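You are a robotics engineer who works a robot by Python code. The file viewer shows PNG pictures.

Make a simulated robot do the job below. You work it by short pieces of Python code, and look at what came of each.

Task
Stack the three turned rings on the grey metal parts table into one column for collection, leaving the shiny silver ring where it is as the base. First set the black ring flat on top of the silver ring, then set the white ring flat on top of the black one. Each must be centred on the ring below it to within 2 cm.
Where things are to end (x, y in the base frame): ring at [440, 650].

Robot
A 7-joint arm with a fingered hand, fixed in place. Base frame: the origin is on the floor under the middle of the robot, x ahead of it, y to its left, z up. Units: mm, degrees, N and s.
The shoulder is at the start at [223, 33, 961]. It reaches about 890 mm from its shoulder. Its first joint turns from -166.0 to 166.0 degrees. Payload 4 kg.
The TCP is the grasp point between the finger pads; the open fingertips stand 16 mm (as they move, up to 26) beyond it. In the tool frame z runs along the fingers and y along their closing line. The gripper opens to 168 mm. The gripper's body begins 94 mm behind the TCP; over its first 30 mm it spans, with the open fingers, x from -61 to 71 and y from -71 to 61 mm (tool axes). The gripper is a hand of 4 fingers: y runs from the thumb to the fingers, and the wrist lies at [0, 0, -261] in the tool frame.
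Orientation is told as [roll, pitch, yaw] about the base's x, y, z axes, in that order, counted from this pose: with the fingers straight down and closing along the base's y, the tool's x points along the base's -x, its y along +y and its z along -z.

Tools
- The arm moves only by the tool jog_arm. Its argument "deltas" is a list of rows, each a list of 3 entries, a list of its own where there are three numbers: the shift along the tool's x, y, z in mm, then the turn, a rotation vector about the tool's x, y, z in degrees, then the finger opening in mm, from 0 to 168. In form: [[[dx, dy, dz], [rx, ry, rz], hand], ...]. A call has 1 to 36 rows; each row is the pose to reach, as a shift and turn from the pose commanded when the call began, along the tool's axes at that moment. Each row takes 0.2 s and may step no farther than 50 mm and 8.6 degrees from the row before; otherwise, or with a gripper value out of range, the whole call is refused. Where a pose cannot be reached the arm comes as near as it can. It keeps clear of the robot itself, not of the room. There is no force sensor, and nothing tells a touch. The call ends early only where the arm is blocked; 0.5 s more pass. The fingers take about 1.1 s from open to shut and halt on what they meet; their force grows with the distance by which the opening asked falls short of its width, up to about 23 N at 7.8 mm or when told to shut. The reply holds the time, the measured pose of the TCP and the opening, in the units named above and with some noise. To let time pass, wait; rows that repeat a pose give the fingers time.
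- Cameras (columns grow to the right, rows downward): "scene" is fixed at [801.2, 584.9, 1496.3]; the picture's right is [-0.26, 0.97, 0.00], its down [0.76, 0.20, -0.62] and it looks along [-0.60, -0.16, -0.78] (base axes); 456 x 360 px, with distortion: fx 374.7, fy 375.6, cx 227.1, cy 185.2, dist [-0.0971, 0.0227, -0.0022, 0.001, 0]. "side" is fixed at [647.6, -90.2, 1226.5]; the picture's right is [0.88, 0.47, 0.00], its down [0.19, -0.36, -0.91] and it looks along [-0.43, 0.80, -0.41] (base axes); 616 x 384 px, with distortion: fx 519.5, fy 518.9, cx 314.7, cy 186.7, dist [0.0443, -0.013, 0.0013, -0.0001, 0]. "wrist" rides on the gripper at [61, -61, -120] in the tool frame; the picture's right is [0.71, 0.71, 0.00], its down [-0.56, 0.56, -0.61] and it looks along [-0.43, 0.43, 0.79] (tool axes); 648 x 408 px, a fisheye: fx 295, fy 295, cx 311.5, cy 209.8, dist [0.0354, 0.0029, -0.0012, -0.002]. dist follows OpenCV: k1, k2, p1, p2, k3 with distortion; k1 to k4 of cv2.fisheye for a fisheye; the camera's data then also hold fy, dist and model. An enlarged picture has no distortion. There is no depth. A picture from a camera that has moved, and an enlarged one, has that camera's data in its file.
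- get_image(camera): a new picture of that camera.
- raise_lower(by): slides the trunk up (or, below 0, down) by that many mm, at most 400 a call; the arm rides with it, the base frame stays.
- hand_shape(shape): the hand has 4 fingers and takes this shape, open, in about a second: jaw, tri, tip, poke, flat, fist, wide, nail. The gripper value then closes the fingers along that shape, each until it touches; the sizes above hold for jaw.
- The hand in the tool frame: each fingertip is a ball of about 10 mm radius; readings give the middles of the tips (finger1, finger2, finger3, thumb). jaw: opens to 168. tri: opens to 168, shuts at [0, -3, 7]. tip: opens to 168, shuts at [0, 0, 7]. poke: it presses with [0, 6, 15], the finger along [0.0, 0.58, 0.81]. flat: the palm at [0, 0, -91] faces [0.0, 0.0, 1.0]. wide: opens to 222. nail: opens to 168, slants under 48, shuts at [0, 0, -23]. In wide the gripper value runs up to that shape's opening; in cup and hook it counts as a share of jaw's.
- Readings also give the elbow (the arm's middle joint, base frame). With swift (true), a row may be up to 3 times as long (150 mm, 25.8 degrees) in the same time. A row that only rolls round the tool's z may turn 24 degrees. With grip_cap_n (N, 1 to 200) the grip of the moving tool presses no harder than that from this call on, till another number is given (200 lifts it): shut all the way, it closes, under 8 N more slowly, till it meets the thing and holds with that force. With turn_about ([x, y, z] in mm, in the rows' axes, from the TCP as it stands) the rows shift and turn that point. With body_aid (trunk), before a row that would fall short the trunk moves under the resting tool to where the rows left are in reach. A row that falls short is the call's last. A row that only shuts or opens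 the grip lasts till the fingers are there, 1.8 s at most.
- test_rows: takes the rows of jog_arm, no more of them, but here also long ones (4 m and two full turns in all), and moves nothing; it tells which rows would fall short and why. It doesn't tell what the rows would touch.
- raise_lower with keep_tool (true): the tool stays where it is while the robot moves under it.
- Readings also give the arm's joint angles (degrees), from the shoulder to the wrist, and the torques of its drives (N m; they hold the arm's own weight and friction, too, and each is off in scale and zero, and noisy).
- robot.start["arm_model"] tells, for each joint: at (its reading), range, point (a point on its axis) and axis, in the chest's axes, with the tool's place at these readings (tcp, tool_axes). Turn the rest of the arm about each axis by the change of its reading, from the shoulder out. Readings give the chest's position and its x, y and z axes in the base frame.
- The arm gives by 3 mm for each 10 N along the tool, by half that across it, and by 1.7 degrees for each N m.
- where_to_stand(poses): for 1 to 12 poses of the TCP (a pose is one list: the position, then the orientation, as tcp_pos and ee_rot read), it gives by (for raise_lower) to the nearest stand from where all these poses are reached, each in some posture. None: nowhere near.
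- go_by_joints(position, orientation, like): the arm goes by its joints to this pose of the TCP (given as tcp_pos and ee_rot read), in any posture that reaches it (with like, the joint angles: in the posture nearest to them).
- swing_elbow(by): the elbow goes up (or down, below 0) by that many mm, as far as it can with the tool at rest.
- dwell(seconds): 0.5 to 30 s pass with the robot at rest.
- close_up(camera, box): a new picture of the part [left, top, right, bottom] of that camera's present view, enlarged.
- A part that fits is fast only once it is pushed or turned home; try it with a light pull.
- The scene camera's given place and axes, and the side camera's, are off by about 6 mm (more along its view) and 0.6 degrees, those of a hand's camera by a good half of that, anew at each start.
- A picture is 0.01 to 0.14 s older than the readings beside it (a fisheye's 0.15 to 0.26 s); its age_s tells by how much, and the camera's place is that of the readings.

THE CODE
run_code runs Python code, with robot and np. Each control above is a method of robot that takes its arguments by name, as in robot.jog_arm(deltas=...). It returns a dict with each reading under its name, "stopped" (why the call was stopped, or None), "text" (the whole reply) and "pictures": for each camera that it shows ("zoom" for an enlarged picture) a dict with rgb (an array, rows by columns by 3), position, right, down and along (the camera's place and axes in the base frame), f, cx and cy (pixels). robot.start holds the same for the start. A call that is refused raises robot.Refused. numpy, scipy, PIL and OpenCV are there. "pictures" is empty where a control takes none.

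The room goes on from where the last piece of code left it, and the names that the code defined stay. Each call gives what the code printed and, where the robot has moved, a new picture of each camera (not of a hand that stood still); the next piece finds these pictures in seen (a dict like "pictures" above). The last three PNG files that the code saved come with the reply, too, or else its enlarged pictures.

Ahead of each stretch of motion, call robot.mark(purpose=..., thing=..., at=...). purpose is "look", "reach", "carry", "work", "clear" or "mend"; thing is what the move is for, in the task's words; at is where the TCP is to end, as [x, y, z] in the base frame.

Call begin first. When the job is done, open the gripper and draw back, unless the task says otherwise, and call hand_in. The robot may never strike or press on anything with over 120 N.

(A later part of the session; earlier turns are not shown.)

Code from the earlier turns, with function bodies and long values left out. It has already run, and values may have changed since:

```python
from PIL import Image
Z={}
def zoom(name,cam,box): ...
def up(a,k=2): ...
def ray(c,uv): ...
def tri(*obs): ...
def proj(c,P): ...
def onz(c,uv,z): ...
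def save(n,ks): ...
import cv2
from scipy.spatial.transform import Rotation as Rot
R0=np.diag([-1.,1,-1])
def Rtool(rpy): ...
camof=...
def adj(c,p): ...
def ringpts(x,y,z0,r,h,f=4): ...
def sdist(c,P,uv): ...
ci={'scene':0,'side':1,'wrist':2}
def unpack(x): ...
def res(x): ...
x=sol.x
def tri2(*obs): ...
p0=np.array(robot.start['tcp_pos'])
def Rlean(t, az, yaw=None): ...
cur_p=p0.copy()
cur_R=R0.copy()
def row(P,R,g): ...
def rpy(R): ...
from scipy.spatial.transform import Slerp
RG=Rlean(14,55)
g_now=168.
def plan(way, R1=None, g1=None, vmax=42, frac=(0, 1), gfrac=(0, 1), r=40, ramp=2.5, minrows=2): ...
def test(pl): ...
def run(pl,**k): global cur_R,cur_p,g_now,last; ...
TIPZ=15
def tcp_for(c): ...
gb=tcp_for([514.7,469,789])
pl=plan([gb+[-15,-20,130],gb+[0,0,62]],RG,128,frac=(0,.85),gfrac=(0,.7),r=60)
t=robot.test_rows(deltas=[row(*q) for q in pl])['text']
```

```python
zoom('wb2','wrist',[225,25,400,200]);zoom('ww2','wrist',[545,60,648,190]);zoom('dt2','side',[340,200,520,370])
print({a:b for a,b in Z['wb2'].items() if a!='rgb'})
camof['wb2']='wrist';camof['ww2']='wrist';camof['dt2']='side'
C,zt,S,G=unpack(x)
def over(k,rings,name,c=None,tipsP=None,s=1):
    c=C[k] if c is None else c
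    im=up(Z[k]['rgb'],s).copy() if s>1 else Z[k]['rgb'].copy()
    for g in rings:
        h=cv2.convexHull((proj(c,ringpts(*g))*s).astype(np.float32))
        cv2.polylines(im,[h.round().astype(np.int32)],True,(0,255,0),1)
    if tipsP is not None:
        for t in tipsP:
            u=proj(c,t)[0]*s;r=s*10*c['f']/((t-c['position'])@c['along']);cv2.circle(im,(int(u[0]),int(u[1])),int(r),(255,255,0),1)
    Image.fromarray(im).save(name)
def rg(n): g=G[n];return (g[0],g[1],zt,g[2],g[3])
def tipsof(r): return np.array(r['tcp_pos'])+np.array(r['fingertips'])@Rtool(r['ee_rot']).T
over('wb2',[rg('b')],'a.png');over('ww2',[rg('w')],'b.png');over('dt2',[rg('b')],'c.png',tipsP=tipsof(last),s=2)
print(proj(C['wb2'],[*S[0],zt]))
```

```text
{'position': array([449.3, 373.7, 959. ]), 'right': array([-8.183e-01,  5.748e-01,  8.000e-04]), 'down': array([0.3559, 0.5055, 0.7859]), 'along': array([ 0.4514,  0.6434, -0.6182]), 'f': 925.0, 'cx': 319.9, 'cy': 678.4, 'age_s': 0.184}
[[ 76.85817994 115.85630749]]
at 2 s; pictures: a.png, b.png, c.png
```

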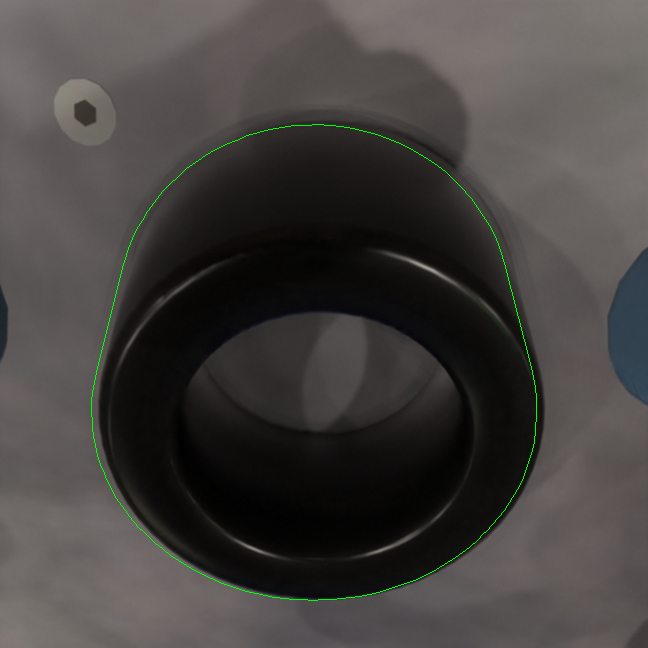

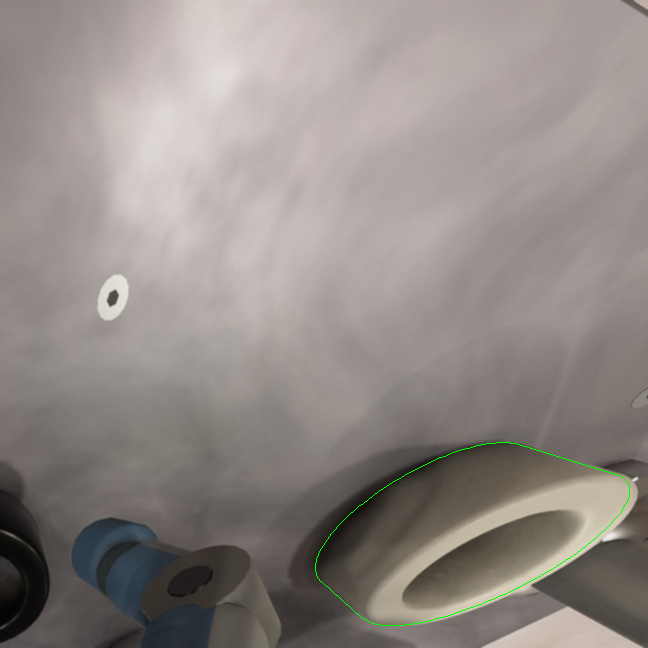

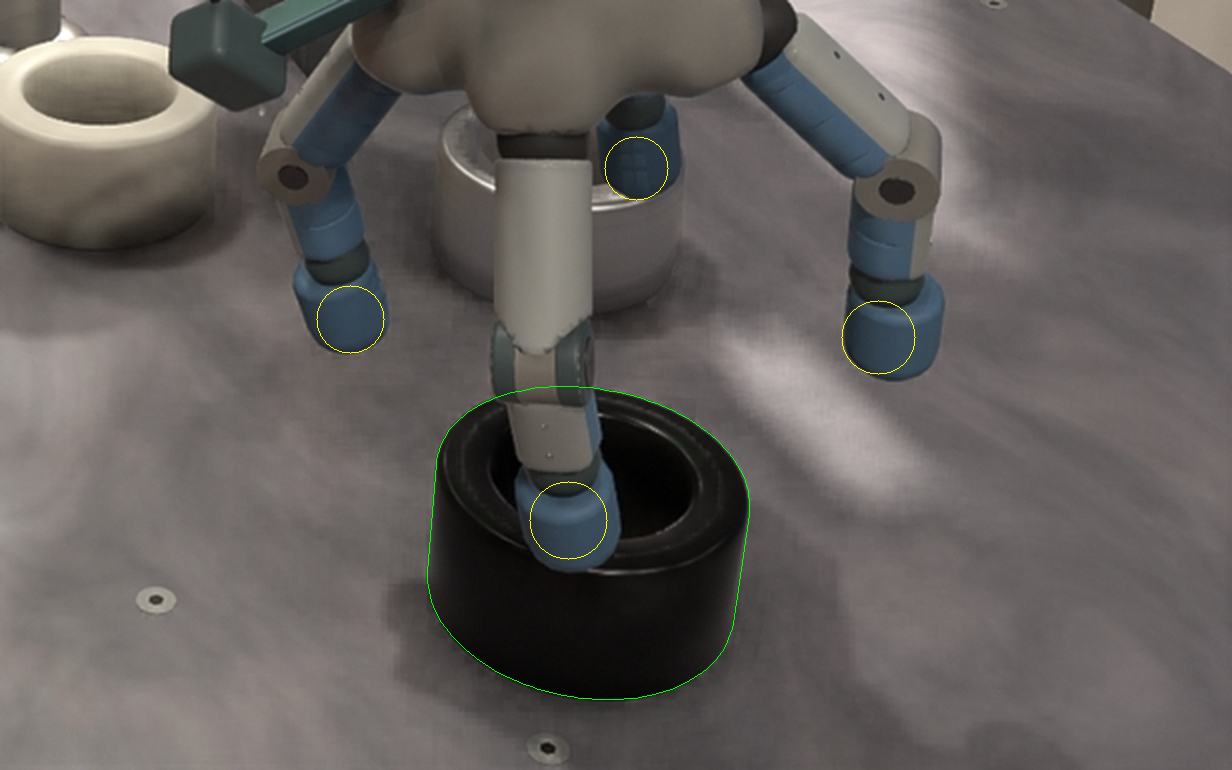

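```python
TIPZ=7
cur_p=cur_p+np.array([.3,.2,-1.5])
gb=tcp_for([513.9,469.6,789])
robot.mark(purpose='reach',thing='black ring',at=gb.round().tolist())
pl=plan([gb],vmax=22);pl.append((gb,RG,0.))
print(len(pl));run(pl)
print(tipsof(last).round(1))
def look(name,cam,box,rings=(),tips=True,s=2):
    zoom(name,cam,box);camof[name]=cam
    i=ci[cam];C[name]=adj(Z[name],x[6*i:6*i+6])
    over(name,rings,name+'.png',tipsP=tipsof(last) if tips else None,s=s)
look('g1','side',[350,250,500,370],[rg('b')])
look('g2','wrist',[200,90,425,330],[rg('b')],s=1)
```

```text
7
clock: 6.1
tcp_pos: [514.1, 468.3, 795.1]
ee_rot: [9.9, -9.8, 8.9]
gripper_width: 85.8
shape: jaw
fingertips: [[53.3, 0.4, 6.9], [0.2, 50.8, 6.6], [-50.2, -0.4, 7.0], [0.1, -53.3, 6.1]]
joint angles: [-17.0, -37.9, 43.9, 86.1, 0.0, 36.2, -45.0]
joint torques: [0.02, -0.1, -15.56, -7.15, 0.1, -0.39, -0.07]
elbow: [338.1, 218.1, 1204.9]
joints allow a turn about the tool's z of: [220.0, -130.0]
trunk travel left (down, up): [-525.0, 65.0]
chest position: [0.1, 0.9, 1040.8]
chest axes: [[1.0, 0.0, -0.0001], [0.0, 1.0, -0.0002], [0.0001, 0.0002, 1.0]]
stopped None cmd [512.9 468.2 795.8] [10.  -9.8  9.1]
[[463.1 461.9 779.4]
 [505.6 518.8 797.3]
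 [564.  476.9 796.8]
 [524.5 417.8 780.1]]
at 6 s; pictures: scene, wrist, side, g1.png, g2.png
```

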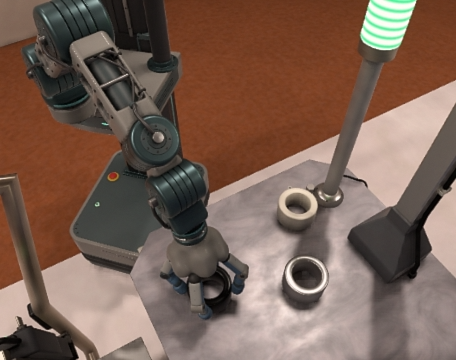

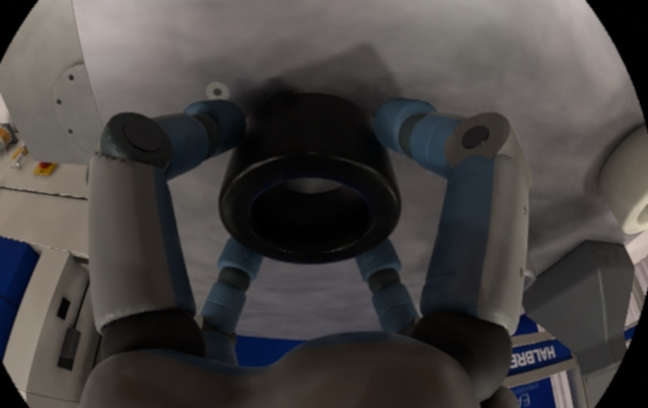

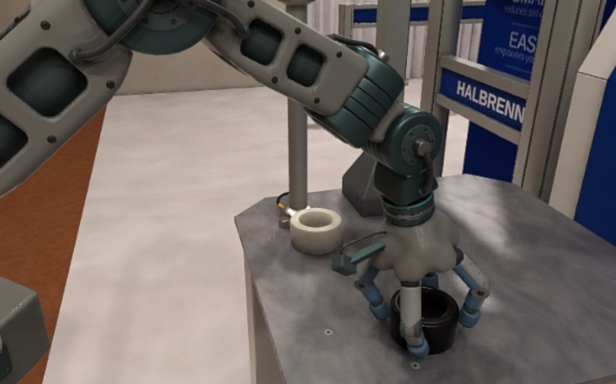

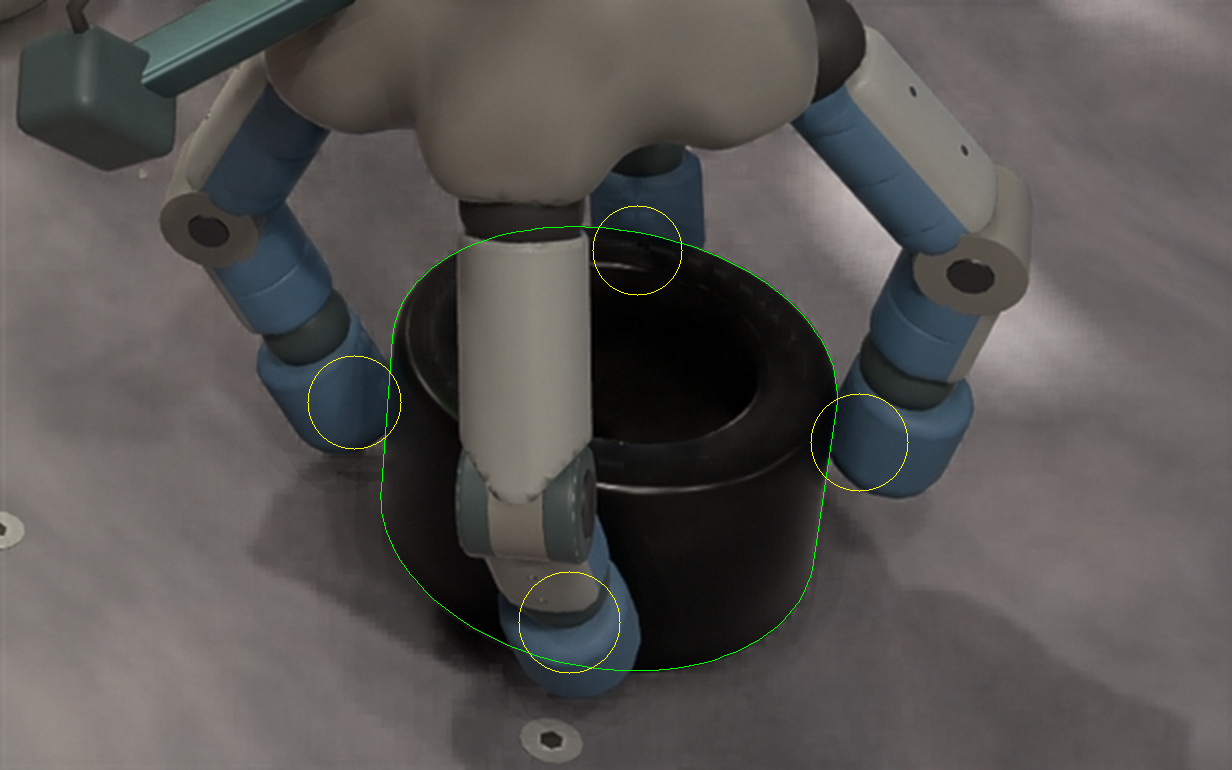

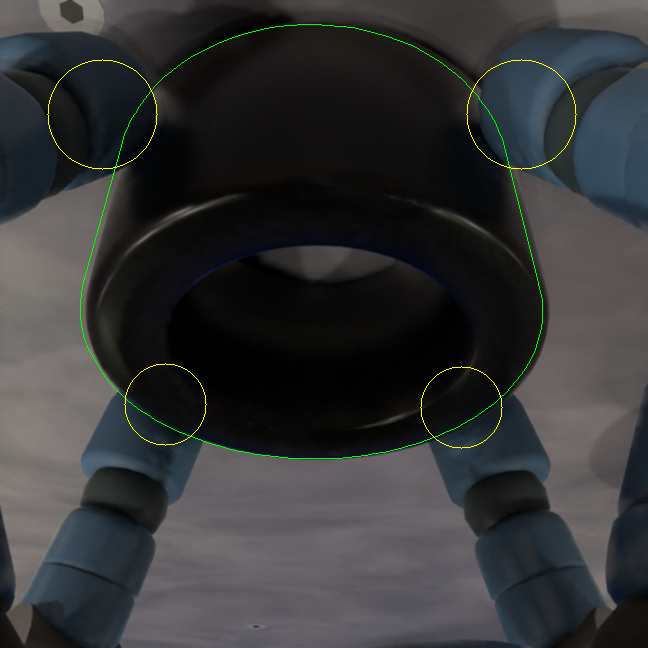

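```python
grab_b=dict(last);
silver=np.array([445.9,652.2]);H=46.4
pb=np.r_[silver+(gb[:2]-[513.9,469.6]),gb[2]+H]
pl=plan([gb+[0,0,80],pb+[0,0,34],pb+[0,0,13]],vmax=32,r=45)
print(len(pl),np.array([q[0] for q in pl]).round());t=robot.test_rows(deltas=[row(*q) for q in pl])['text'];print(t)
if t.startswith('every'):
    robot.mark(purpose='carry',thing='black ring',at=pb.round().tolist())
    run(pl)
    d=np.array(last['tcp_pos'])-grab_b['tcp_pos'];print(d)
    held=(513.9+d[0],469.6+d[1],zt+d[2],44.4,46.8)
    look('h1','side',[350,170,490,280],[rg('s'),held],tips=False)
    look('h2','wrist',[200,90,425,330],[rg('s'),held],tips=False,s=1)
    look('h3','scene',[260,220,360,320],[rg('s'),held],tips=False)
```

```text
11 [[513. 468. 805.]
 [513. 468. 828.]
 [511. 474. 858.]
 [502. 499. 875.]
 [490. 529. 876.]
 [479. 558. 876.]
 [468. 588. 876.]
 [457. 618. 876.]
 [448. 643. 873.]
 [445. 650. 860.]
 [445. 651. 855.]]
every row is in reach
fingertips at the last pose, as now bent (base frame): [[395.0, 643.0, 840.0], [437.0, 701.0, 857.0], [495.0, 659.0, 857.0], [456.0, 600.0, 841.0]]
clock: 8.8
tcp_pos: [444.7, 650.6, 856.1]
ee_rot: [9.8, -9.8, 8.9]
gripper_width: 84.8
shape: jaw
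fingertips: [[53.3, 0.4, 6.9], [0.1, 50.0, 5.9], [-50.0, 0.2, 5.8], [-0.6, -51.5, 6.0]]
joint angles: [-45.3, -19.7, 61.1, 41.5, 5.6, 63.7, -40.2]
joint torques: [0.87, -0.83, -19.94, -8.13, 0.04, -0.54, -0.01]
elbow: [280.3, 340.9, 1135.2]
joints allow a turn about the tool's z of: [210.0, -130.0]
trunk travel left (down, up): [-525.0, 65.0]
chest position: [0.2, 1.1, 1040.8]
chest axes: [[1.0, -0.0001, -0.0002], [0.0001, 1.0, -0.0005], [0.0002, 0.0005, 1.0]]
stopped None cmd [444.9 650.8 855.2] [10.  -9.8  9.1]
[-69.4 182.3  61. ]
at 9 s; pictures: scene, wrist, side, h1.png, h2.png, h3.png
```

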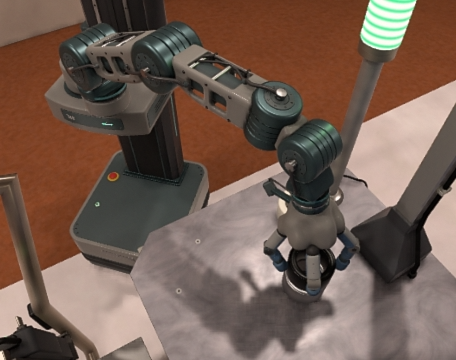

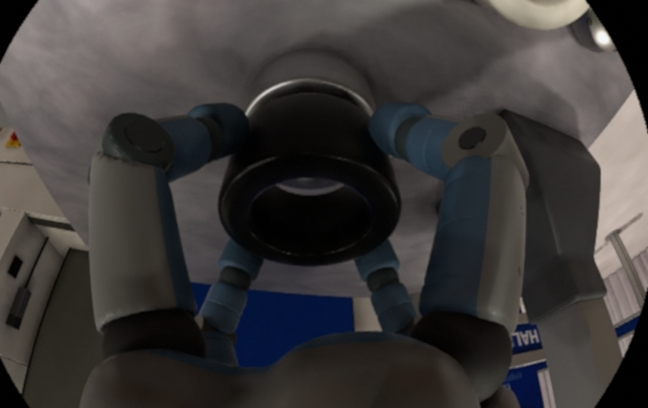

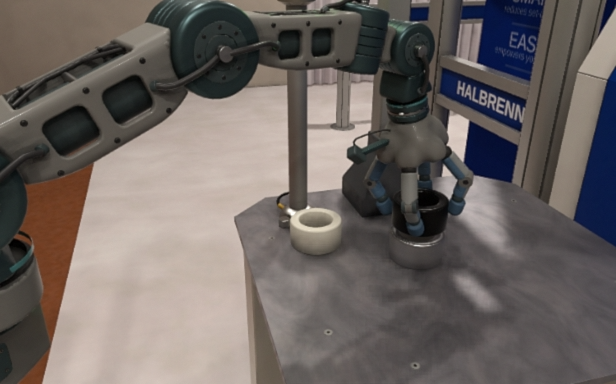

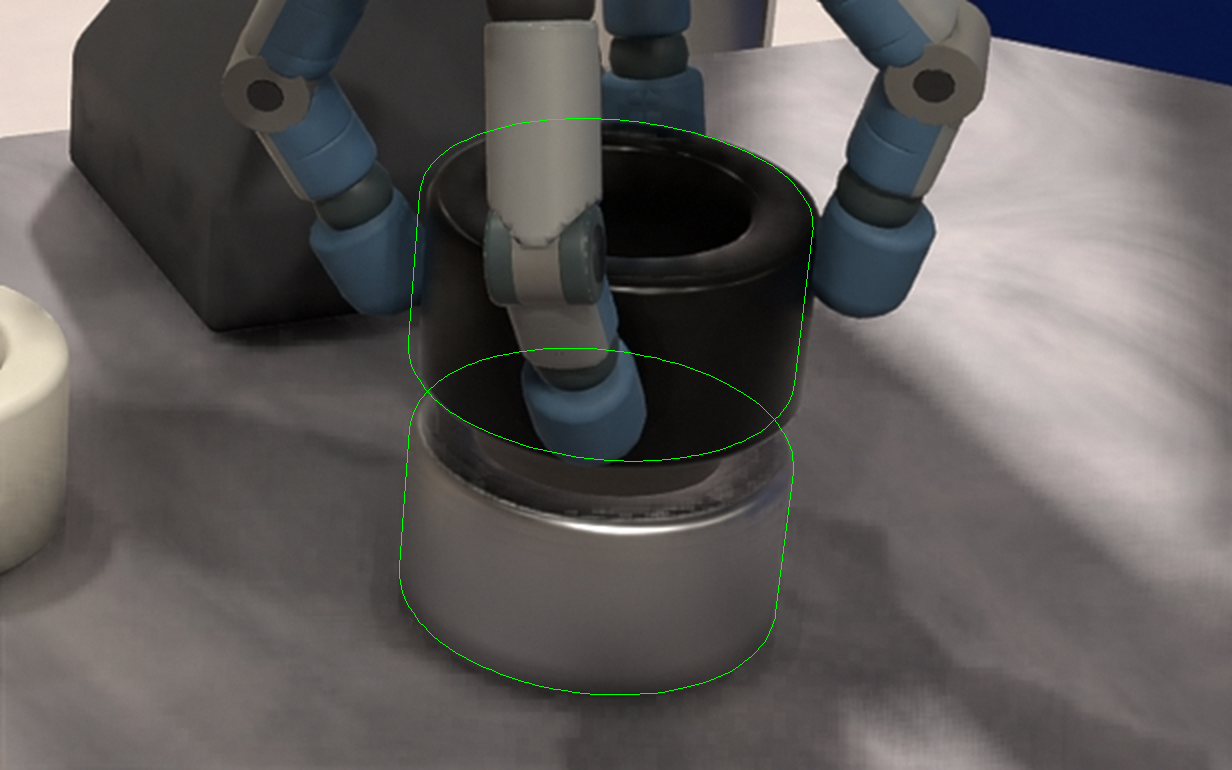

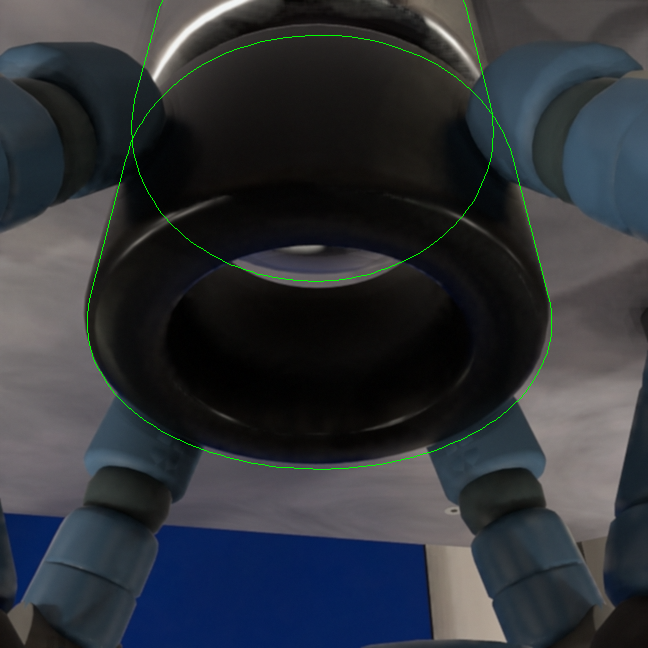

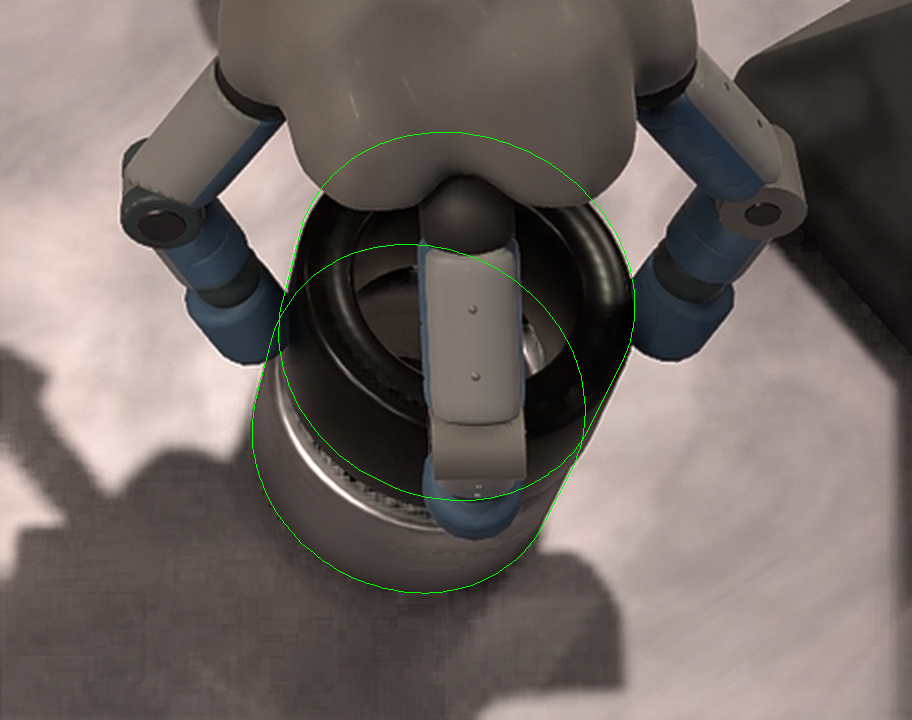

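```python
pb=cur_p+[0.3,-0.2,-14.6]
robot.mark(purpose='carry',thing='black ring',at=pb.round().tolist())
pl=[(cur_p+(pb-cur_p)*u,RG,0.) for u in(.35,.7,.92,1)]
run(pl)
look('h1','side',[350,170,490,280],[rg('s'),(446.6,651.8,zt+46.2,44.4,46.8)],tips=False)
```

```text
clock: 10.1
tcp_pos: [445.5, 650.8, 842.2]
ee_rot: [9.8, -9.7, 9.1]
gripper_width: 84.8
shape: jaw
fingertips: [[53.3, 0.4, 6.9], [0.1, 50.0, 5.9], [-50.0, 0.2, 5.8], [-0.6, -51.5, 6.0]]
joint angles: [-45.3, -19.7, 62.4, 41.6, 5.2, 62.3, -39.9]
joint torques: [-0.55, -0.34, -18.21, -7.85, 0.08, -0.4, -0.03]
elbow: [284.3, 342.2, 1132.8]
joints allow a turn about the tool's z of: [210.0, -130.0]
trunk travel left (down, up): [-525.0, 65.0]
chest position: [-0.0, 0.9, 1040.9]
chest axes: [[1.0, -0.0001, 0.0], [0.0001, 1.0, -0.0003], [0.0, 0.0003, 1.0]]
stopped None cmd [445.2 650.6 840.6] [10.  -9.8  9.1]
at 10 s; pictures: scene, wrist, side, h1.png
```

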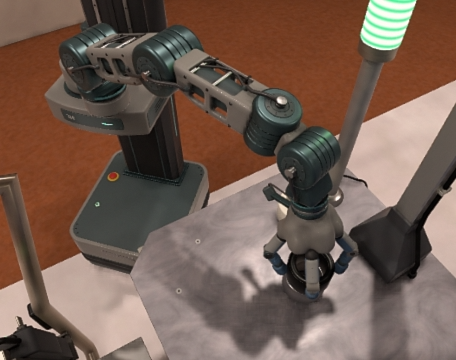

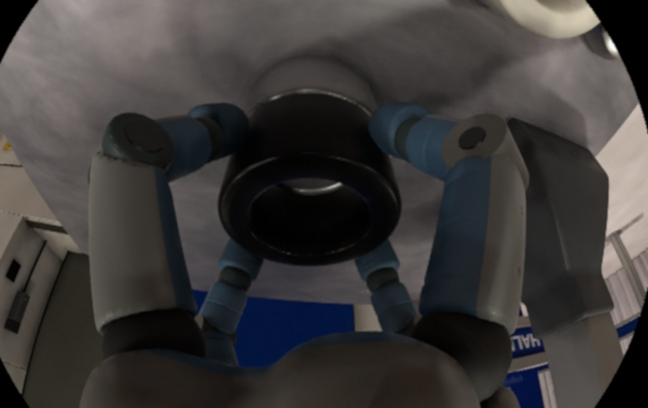

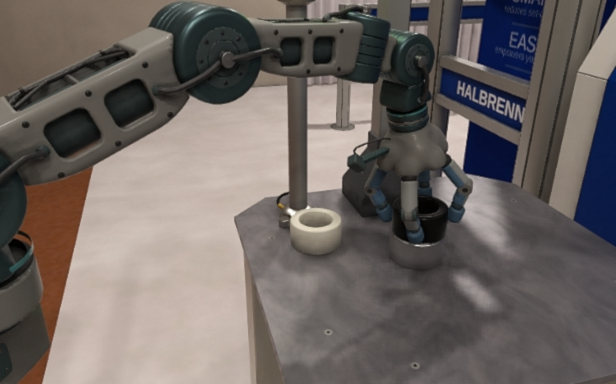

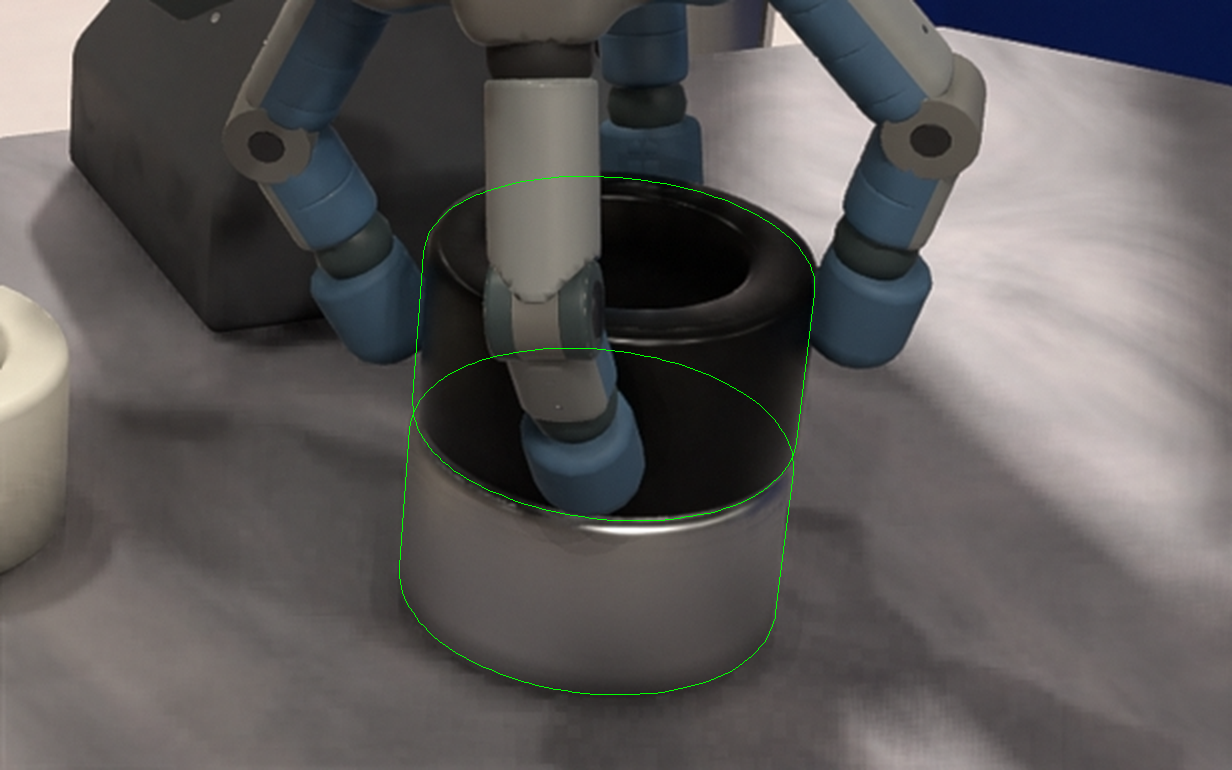

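```python
white=np.array([277.5,611.0])
gw=tcp_for([*white,789])
g_old=g_now;g_now=122.
up_=cur_p+[0,0,66]
pl=[(cur_p.copy(),RG,122.)]+plan([up_,np.r_[gw[:2],up_[2]-4],gw+[0,0,58]],vmax=36,r=26)
print(len(pl),np.array([q[0] for q in pl]).round());t=robot.test_rows(deltas=[row(*q) for q in pl])['text'];print(t)
if t.startswith('every'):
    robot.mark(purpose='clear',thing='black ring',at=cur_p.round().tolist())
    run(pl[:1])
    robot.mark(purpose='reach',thing='white ring',at=gw.round().tolist())
    run(pl[1:])
    blk=(446.6,651.8,zt+46.2,44.4,46.8)
    look('h1','side',[250,150,480,290],[rg('s'),blk,rg('w')],tips=True)
    look('h2','wrist',[200,20,460,230],[rg('w')],tips=False,s=1)
    look('h3','scene',[240,140,380,310],[rg('s'),blk,rg('w')],tips=True)
```

```text
11 [[445. 651. 841.]
 [445. 651. 851.]
 [445. 651. 876.]
 [430. 647. 905.]
 [395. 638. 905.]
 [360. 630. 905.]
 [325. 622. 904.]
 [291. 613. 901.]
 [277. 610. 878.]
 [277. 610. 860.]
 [277. 610. 854.]]
every row is in reach
fingertips at the last pose, as now bent (base frame): [[226.0, 602.0, 838.0], [268.0, 658.0, 857.0], [326.0, 618.0, 857.0], [287.0, 560.0, 839.0]]
clock: 11.2
tcp_pos: [444.5, 652.0, 840.9]
ee_rot: [9.9, -9.8, 9.2]
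gripper_width: 121.3
shape: jaw
fingertips: [[70.5, 0.4, 7.4], [0.6, 70.0, 7.3], [-70.9, 0.2, 7.1], [0.4, -71.3, 6.2]]
joint angles: [-45.1, -19.8, 62.5, 41.8, 5.2, 61.9, -39.8]
joint torques: [0.81, -0.59, -18.7, -7.1, 0.17, -0.43, -0.06]
elbow: [283.8, 345.0, 1127.9]
joints allow a turn about the tool's z of: [210.0, -130.0]
trunk travel left (down, up): [-525.0, 65.0]
chest position: [-0.0, 0.9, 1040.8]
chest axes: [[1.0, 0.0001, 0.0], [-0.0001, 1.0, -0.0003], [0.0, 0.0003, 1.0]]
stopped None cmd [445.2 650.6 840.6] [10.  -9.8  9.1]
clock: 13.7
tcp_pos: [277.6, 606.7, 853.2]
ee_rot: [9.9, -9.8, 9.1]
gripper_width: 121.3
shape: jaw
fingertips: [[70.5, 0.4, 7.4], [0.6, 70.0, 7.3], [-70.9, 0.2, 7.1], [0.4, -71.3, 6.2]]
joint angles: [-35.3, -50.8, 40.3, 79.9, 10.7, 47.4, -22.5]
joint torques: [0.44, -0.84, -15.51, -6.75, 0.13, -0.4, -0.08]
elbow: [208.6, 291.9, 1216.8]
joints allow a turn about the tool's z of: [190.0, -150.0]
trunk travel left (down, up): [-525.0, 65.0]
chest position: [-0.0, -0.1, 1041.2]
chest axes: [[1.0, -0.0001, 0.0], [0.0001, 1.0, -0.0003], [0.0, 0.0003, 1.0]]
stopped None cmd [276.5 609.6 853.8] [10.  -9.8  9.1]
at 14 s; pictures: scene, wrist, side, h1.png, h2.png, h3.png
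```

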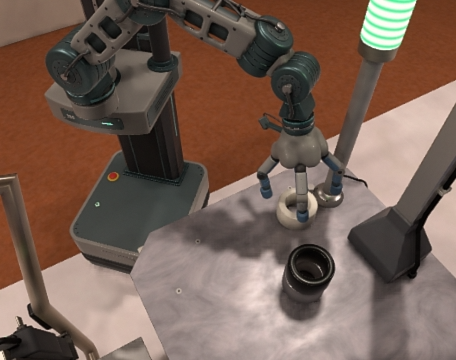

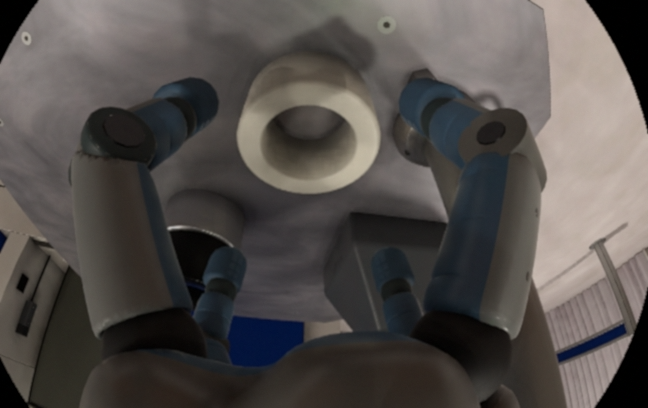

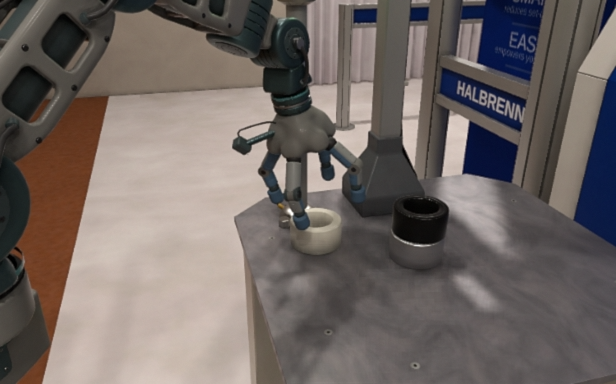

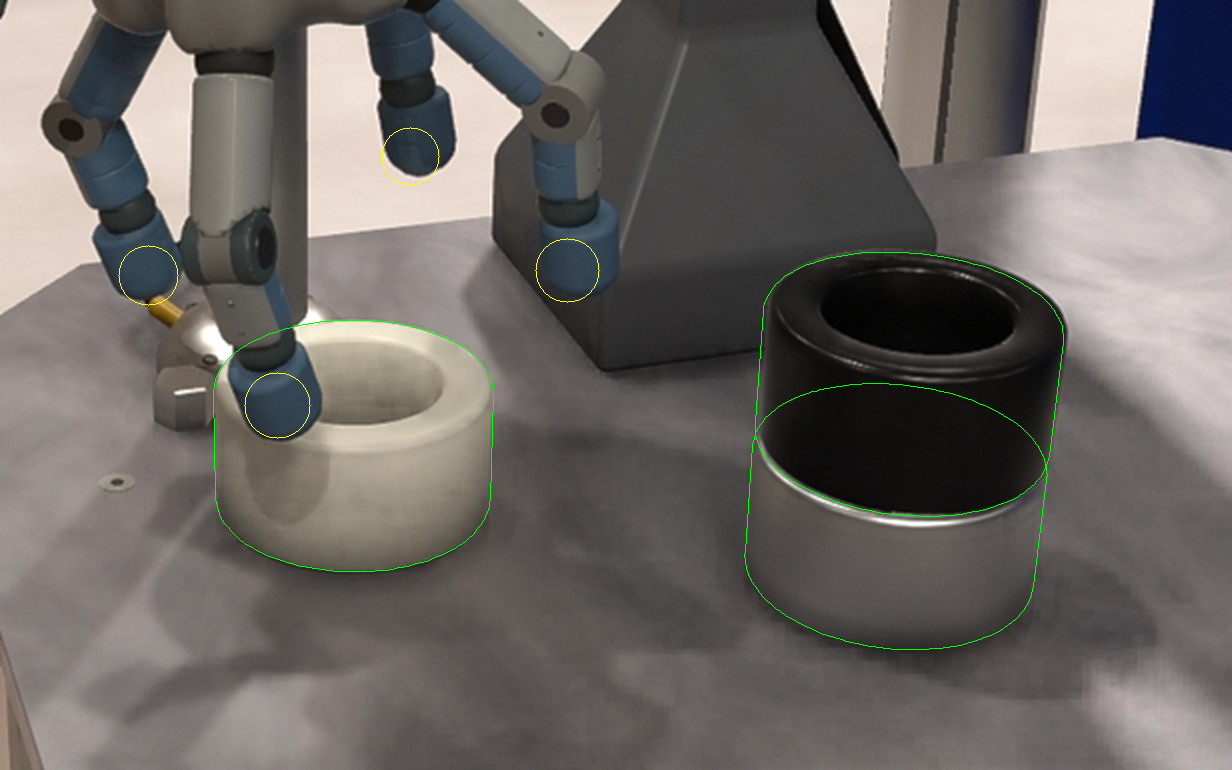

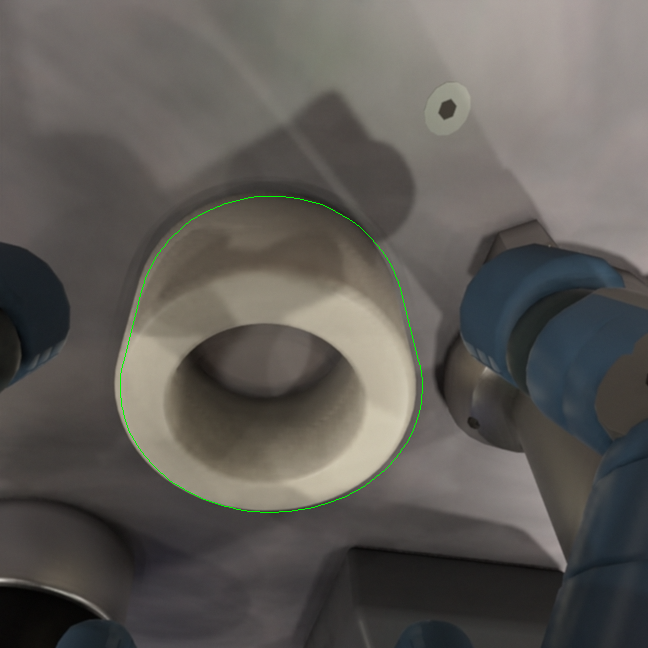

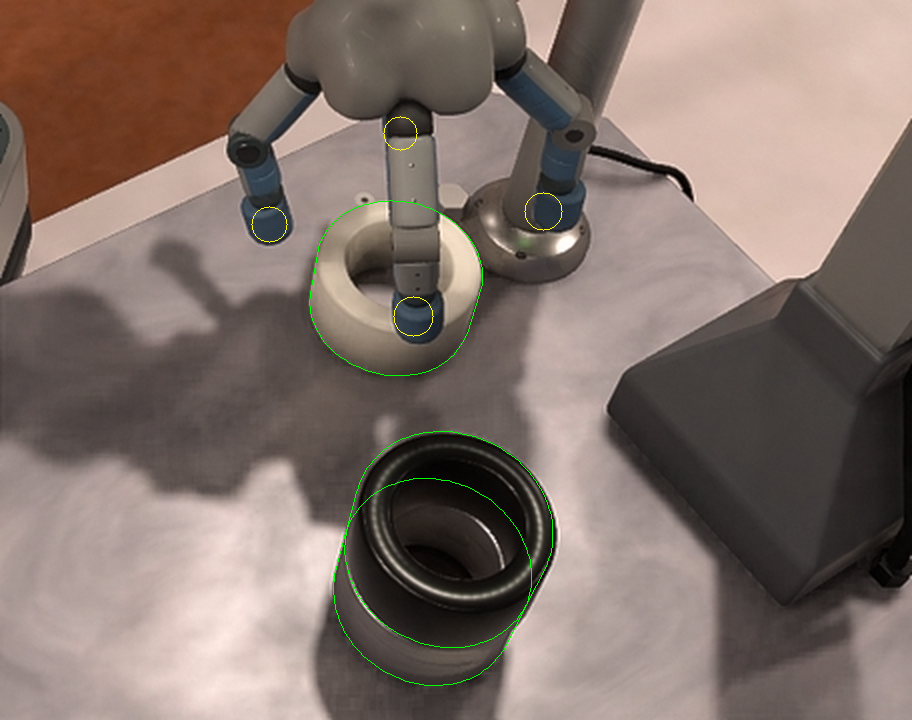

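```python
for i in range(3):
    r=robot.get_image(camera='side');print(r['text'][:400].replace('\n',' | '))
look('k1','scene',[230,0,456,230],[],tips=False)
look('k2','wrist',[200,20,460,230],[rg('w')],tips=False,s=1)
print(Z['k2']['position'],Z['h2']['position'])
```

```text
taken
taken
taken
[214.  515.6 948.2] [214.  515.6 948.2]
at 14 s; pictures: k1.png, k2.png
```

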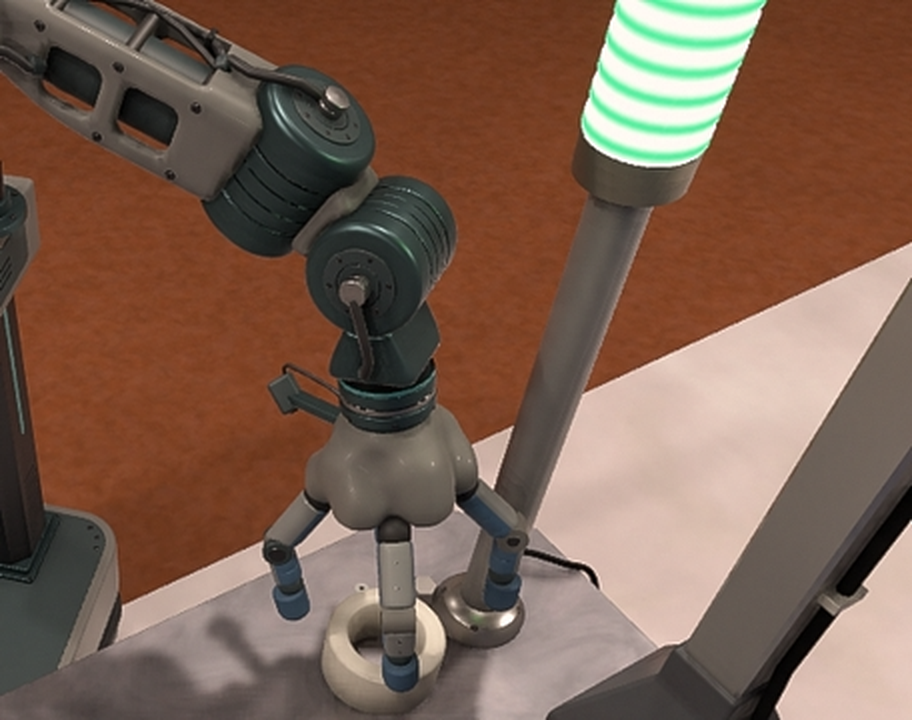

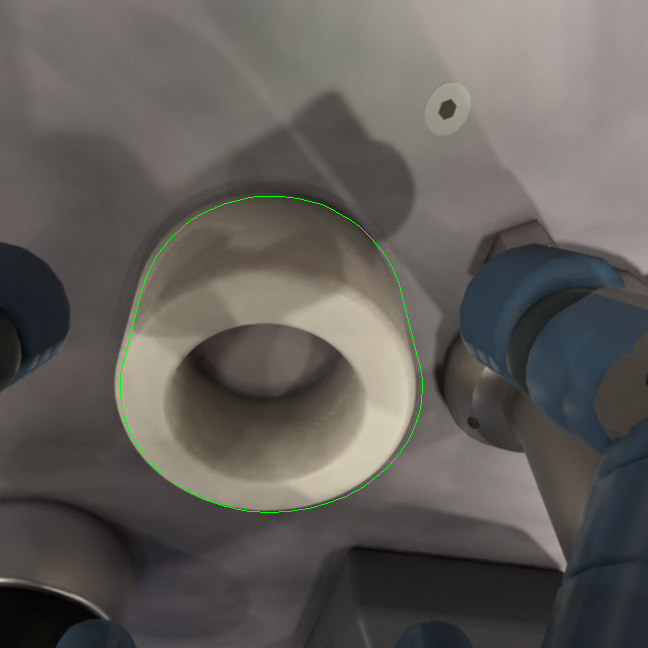

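```python
white=np.array([278.4,610.5])
gw=tcp_for([*white,789])
robot.mark(purpose='reach',thing='white ring',at=gw.round().tolist())
pl=plan([gw],vmax=20);pl.append((gw,RG,0.))
run(pl);grab_w=dict(last)
print(tipsof(last).round(1))
look('g1','side',[250,170,380,275],[rg('w')])
look('g2','wrist',[200,60,460,330],[rg('w')],s=1)
```

```text
clock: 16.8
tcp_pos: [278.2, 609.9, 796.7]
ee_rot: [9.9, -9.8, 9.1]
gripper_width: 86.5
shape: jaw
fingertips: [[54.1, 0.3, 6.6], [-0.1, 50.6, 6.2], [-49.7, -0.3, 6.9], [0.2, -53.0, 6.9]]
joint angles: [-35.3, -50.4, 47.1, 80.6, 9.3, 40.0, -20.9]
joint torques: [0.11, -0.07, -15.65, -6.67, 0.18, -0.16, -0.06]
elbow: [213.3, 315.4, 1192.5]
joints allow a turn about the tool's z of: [190.0, -150.0]
trunk travel left (down, up): [-525.0, 65.0]
chest position: [-0.0, -0.1, 1041.2]
chest axes: [[1.0, 0.0, 0.0], [0.0, 1.0, -0.0003], [0.0, 0.0003, 1.0]]
stopped None cmd [277.4 609.1 795.8] [10.  -9.8  9.1]
[[226.4 603.1 781.1]
 [269.8 660.1 799.3]
 [327.6 618.7 798.4]
 [288.7 559.9 781. ]]
at 17 s; pictures: scene, wrist, side, g1.png, g2.png
```

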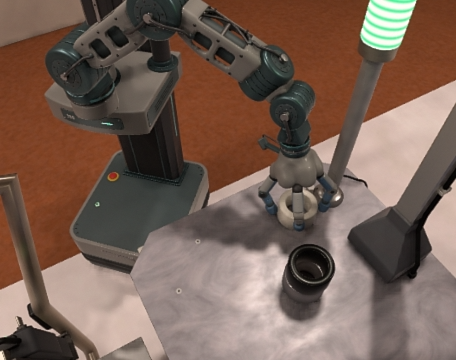

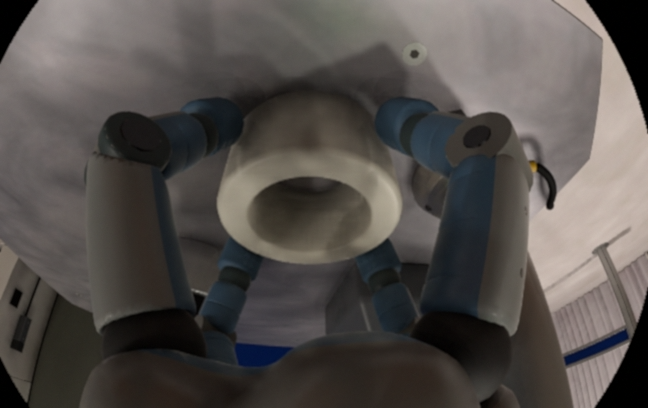

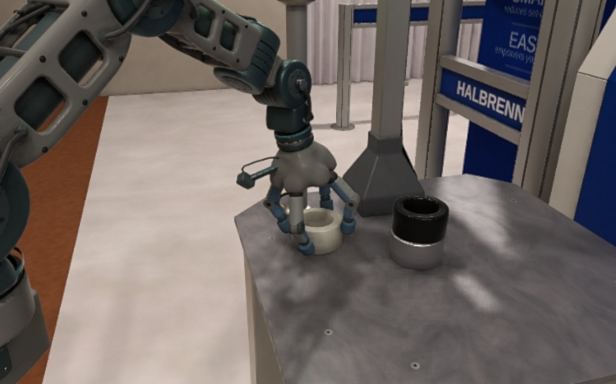

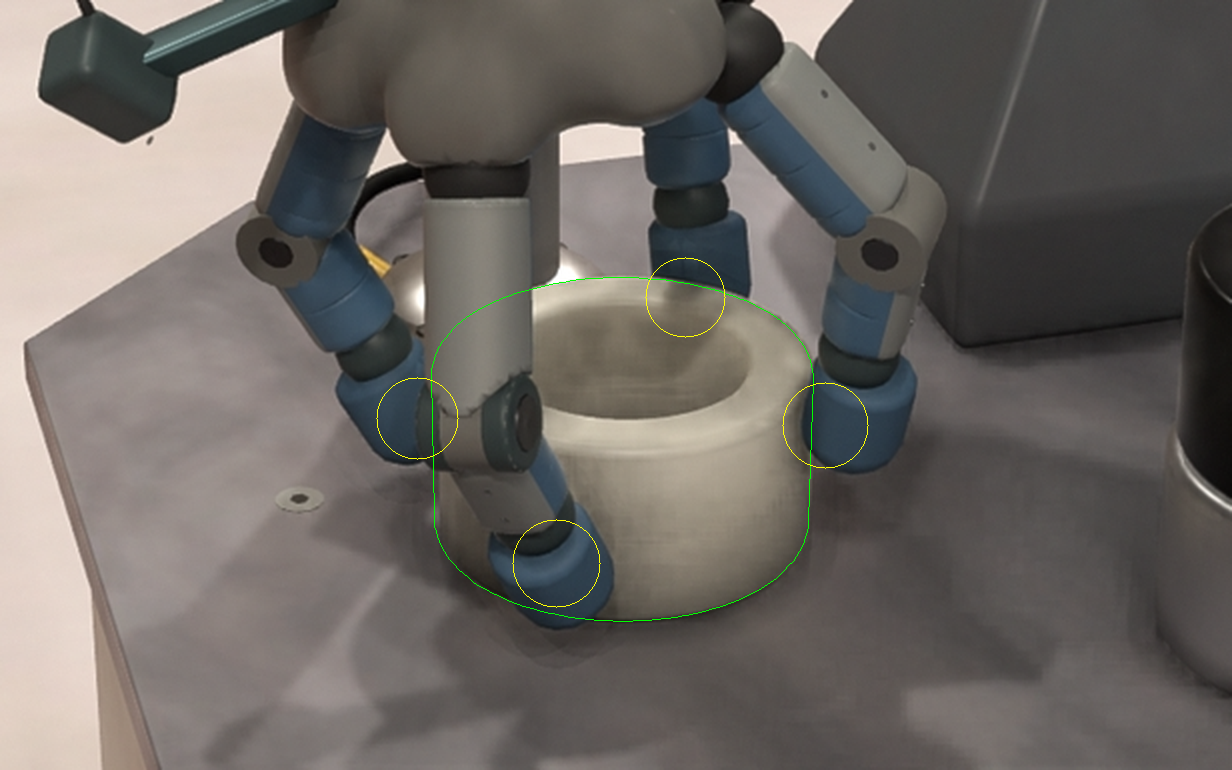

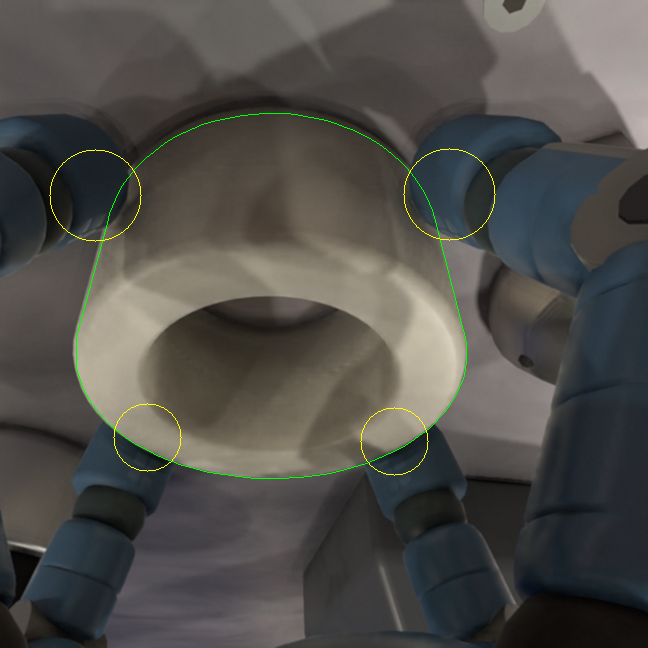

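```python
pw=np.array([445.1,650.6,gw[2]+46.2+46.8])
pl=plan([gw+[3,0,120],pw+[0,0,32],pw+[0,0,12]],vmax=32,r=48)
print(len(pl),np.array([q[0] for q in pl]).round());t=robot.test_rows(deltas=[row(*q) for q in pl])['text'];print(t)
if t.startswith('every'):
    robot.mark(purpose='carry',thing='white ring',at=pw.round().tolist())
    run(pl)
    d=np.array(last['tcp_pos'])-grab_w['tcp_pos'];print(d)
    held=(278.3+d[0],610.6+d[1],zt+d[2],44.9,46.4);print(held)
    look('h1','side',[350,140,500,280],[rg('s'),blk,held],tips=False)
    look('h2','wrist',[200,40,425,290],[blk,held],tips=False,s=1)
    look('h3','scene',[260,205,370,315],[rg('s'),blk,held],tips=False)
```

```text
12 [[278. 609. 805.]
 [278. 609. 826.]
 [279. 609. 856.]
 [282. 610. 886.]
 [298. 614. 909.]
 [326. 621. 917.]
 [355. 628. 918.]
 [384. 635. 919.]
 [413. 643. 920.]
 [437. 649. 918.]
 [445. 651. 906.]
 [445. 651. 901.]]
every row is in reach
fingertips at the last pose, as now bent (base frame): [[394.0, 643.0, 885.0], [437.0, 700.0, 904.0], [495.0, 659.0, 903.0], [457.0, 599.0, 885.0]]
clock: 19.7
tcp_pos: [446.8, 650.2, 900.1]
ee_rot: [9.9, -9.8, 9.2]
gripper_width: 84.2
shape: jaw
fingertips: [[53.3, 0.6, 7.0], [-0.2, 50.5, 6.0], [-48.8, -0.4, 7.4], [-0.2, -52.0, 5.9]]
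joint angles: [-48.0, -16.3, 59.4, 35.9, 7.0, 70.8, -42.5]
joint torques: [1.0, -0.72, -19.37, -7.87, 0.19, -0.57, -0.06]
elbow: [275.8, 340.6, 1145.9]
joints allow a turn about the tool's z of: [240.0, -130.0]
trunk travel left (down, up): [-525.0, 65.0]
chest position: [0.1, 0.0, 1041.2]
chest axes: [[1.0, 0.0, -0.0001], [0.0, 1.0, -0.0004], [0.0001, 0.0004, 1.0]]
stopped None cmd [445.1 650.6 900.8] [10.  -9.8  9.1]
[168.6  40.3 103.4]
(np.float64(446.90000000000003), np.float64(650.9000000000001), np.float64(864.6573867877468), 44.9, 46.4)
at 20 s; pictures: scene, wrist, side, h1.png, h2.png, h3.png
```

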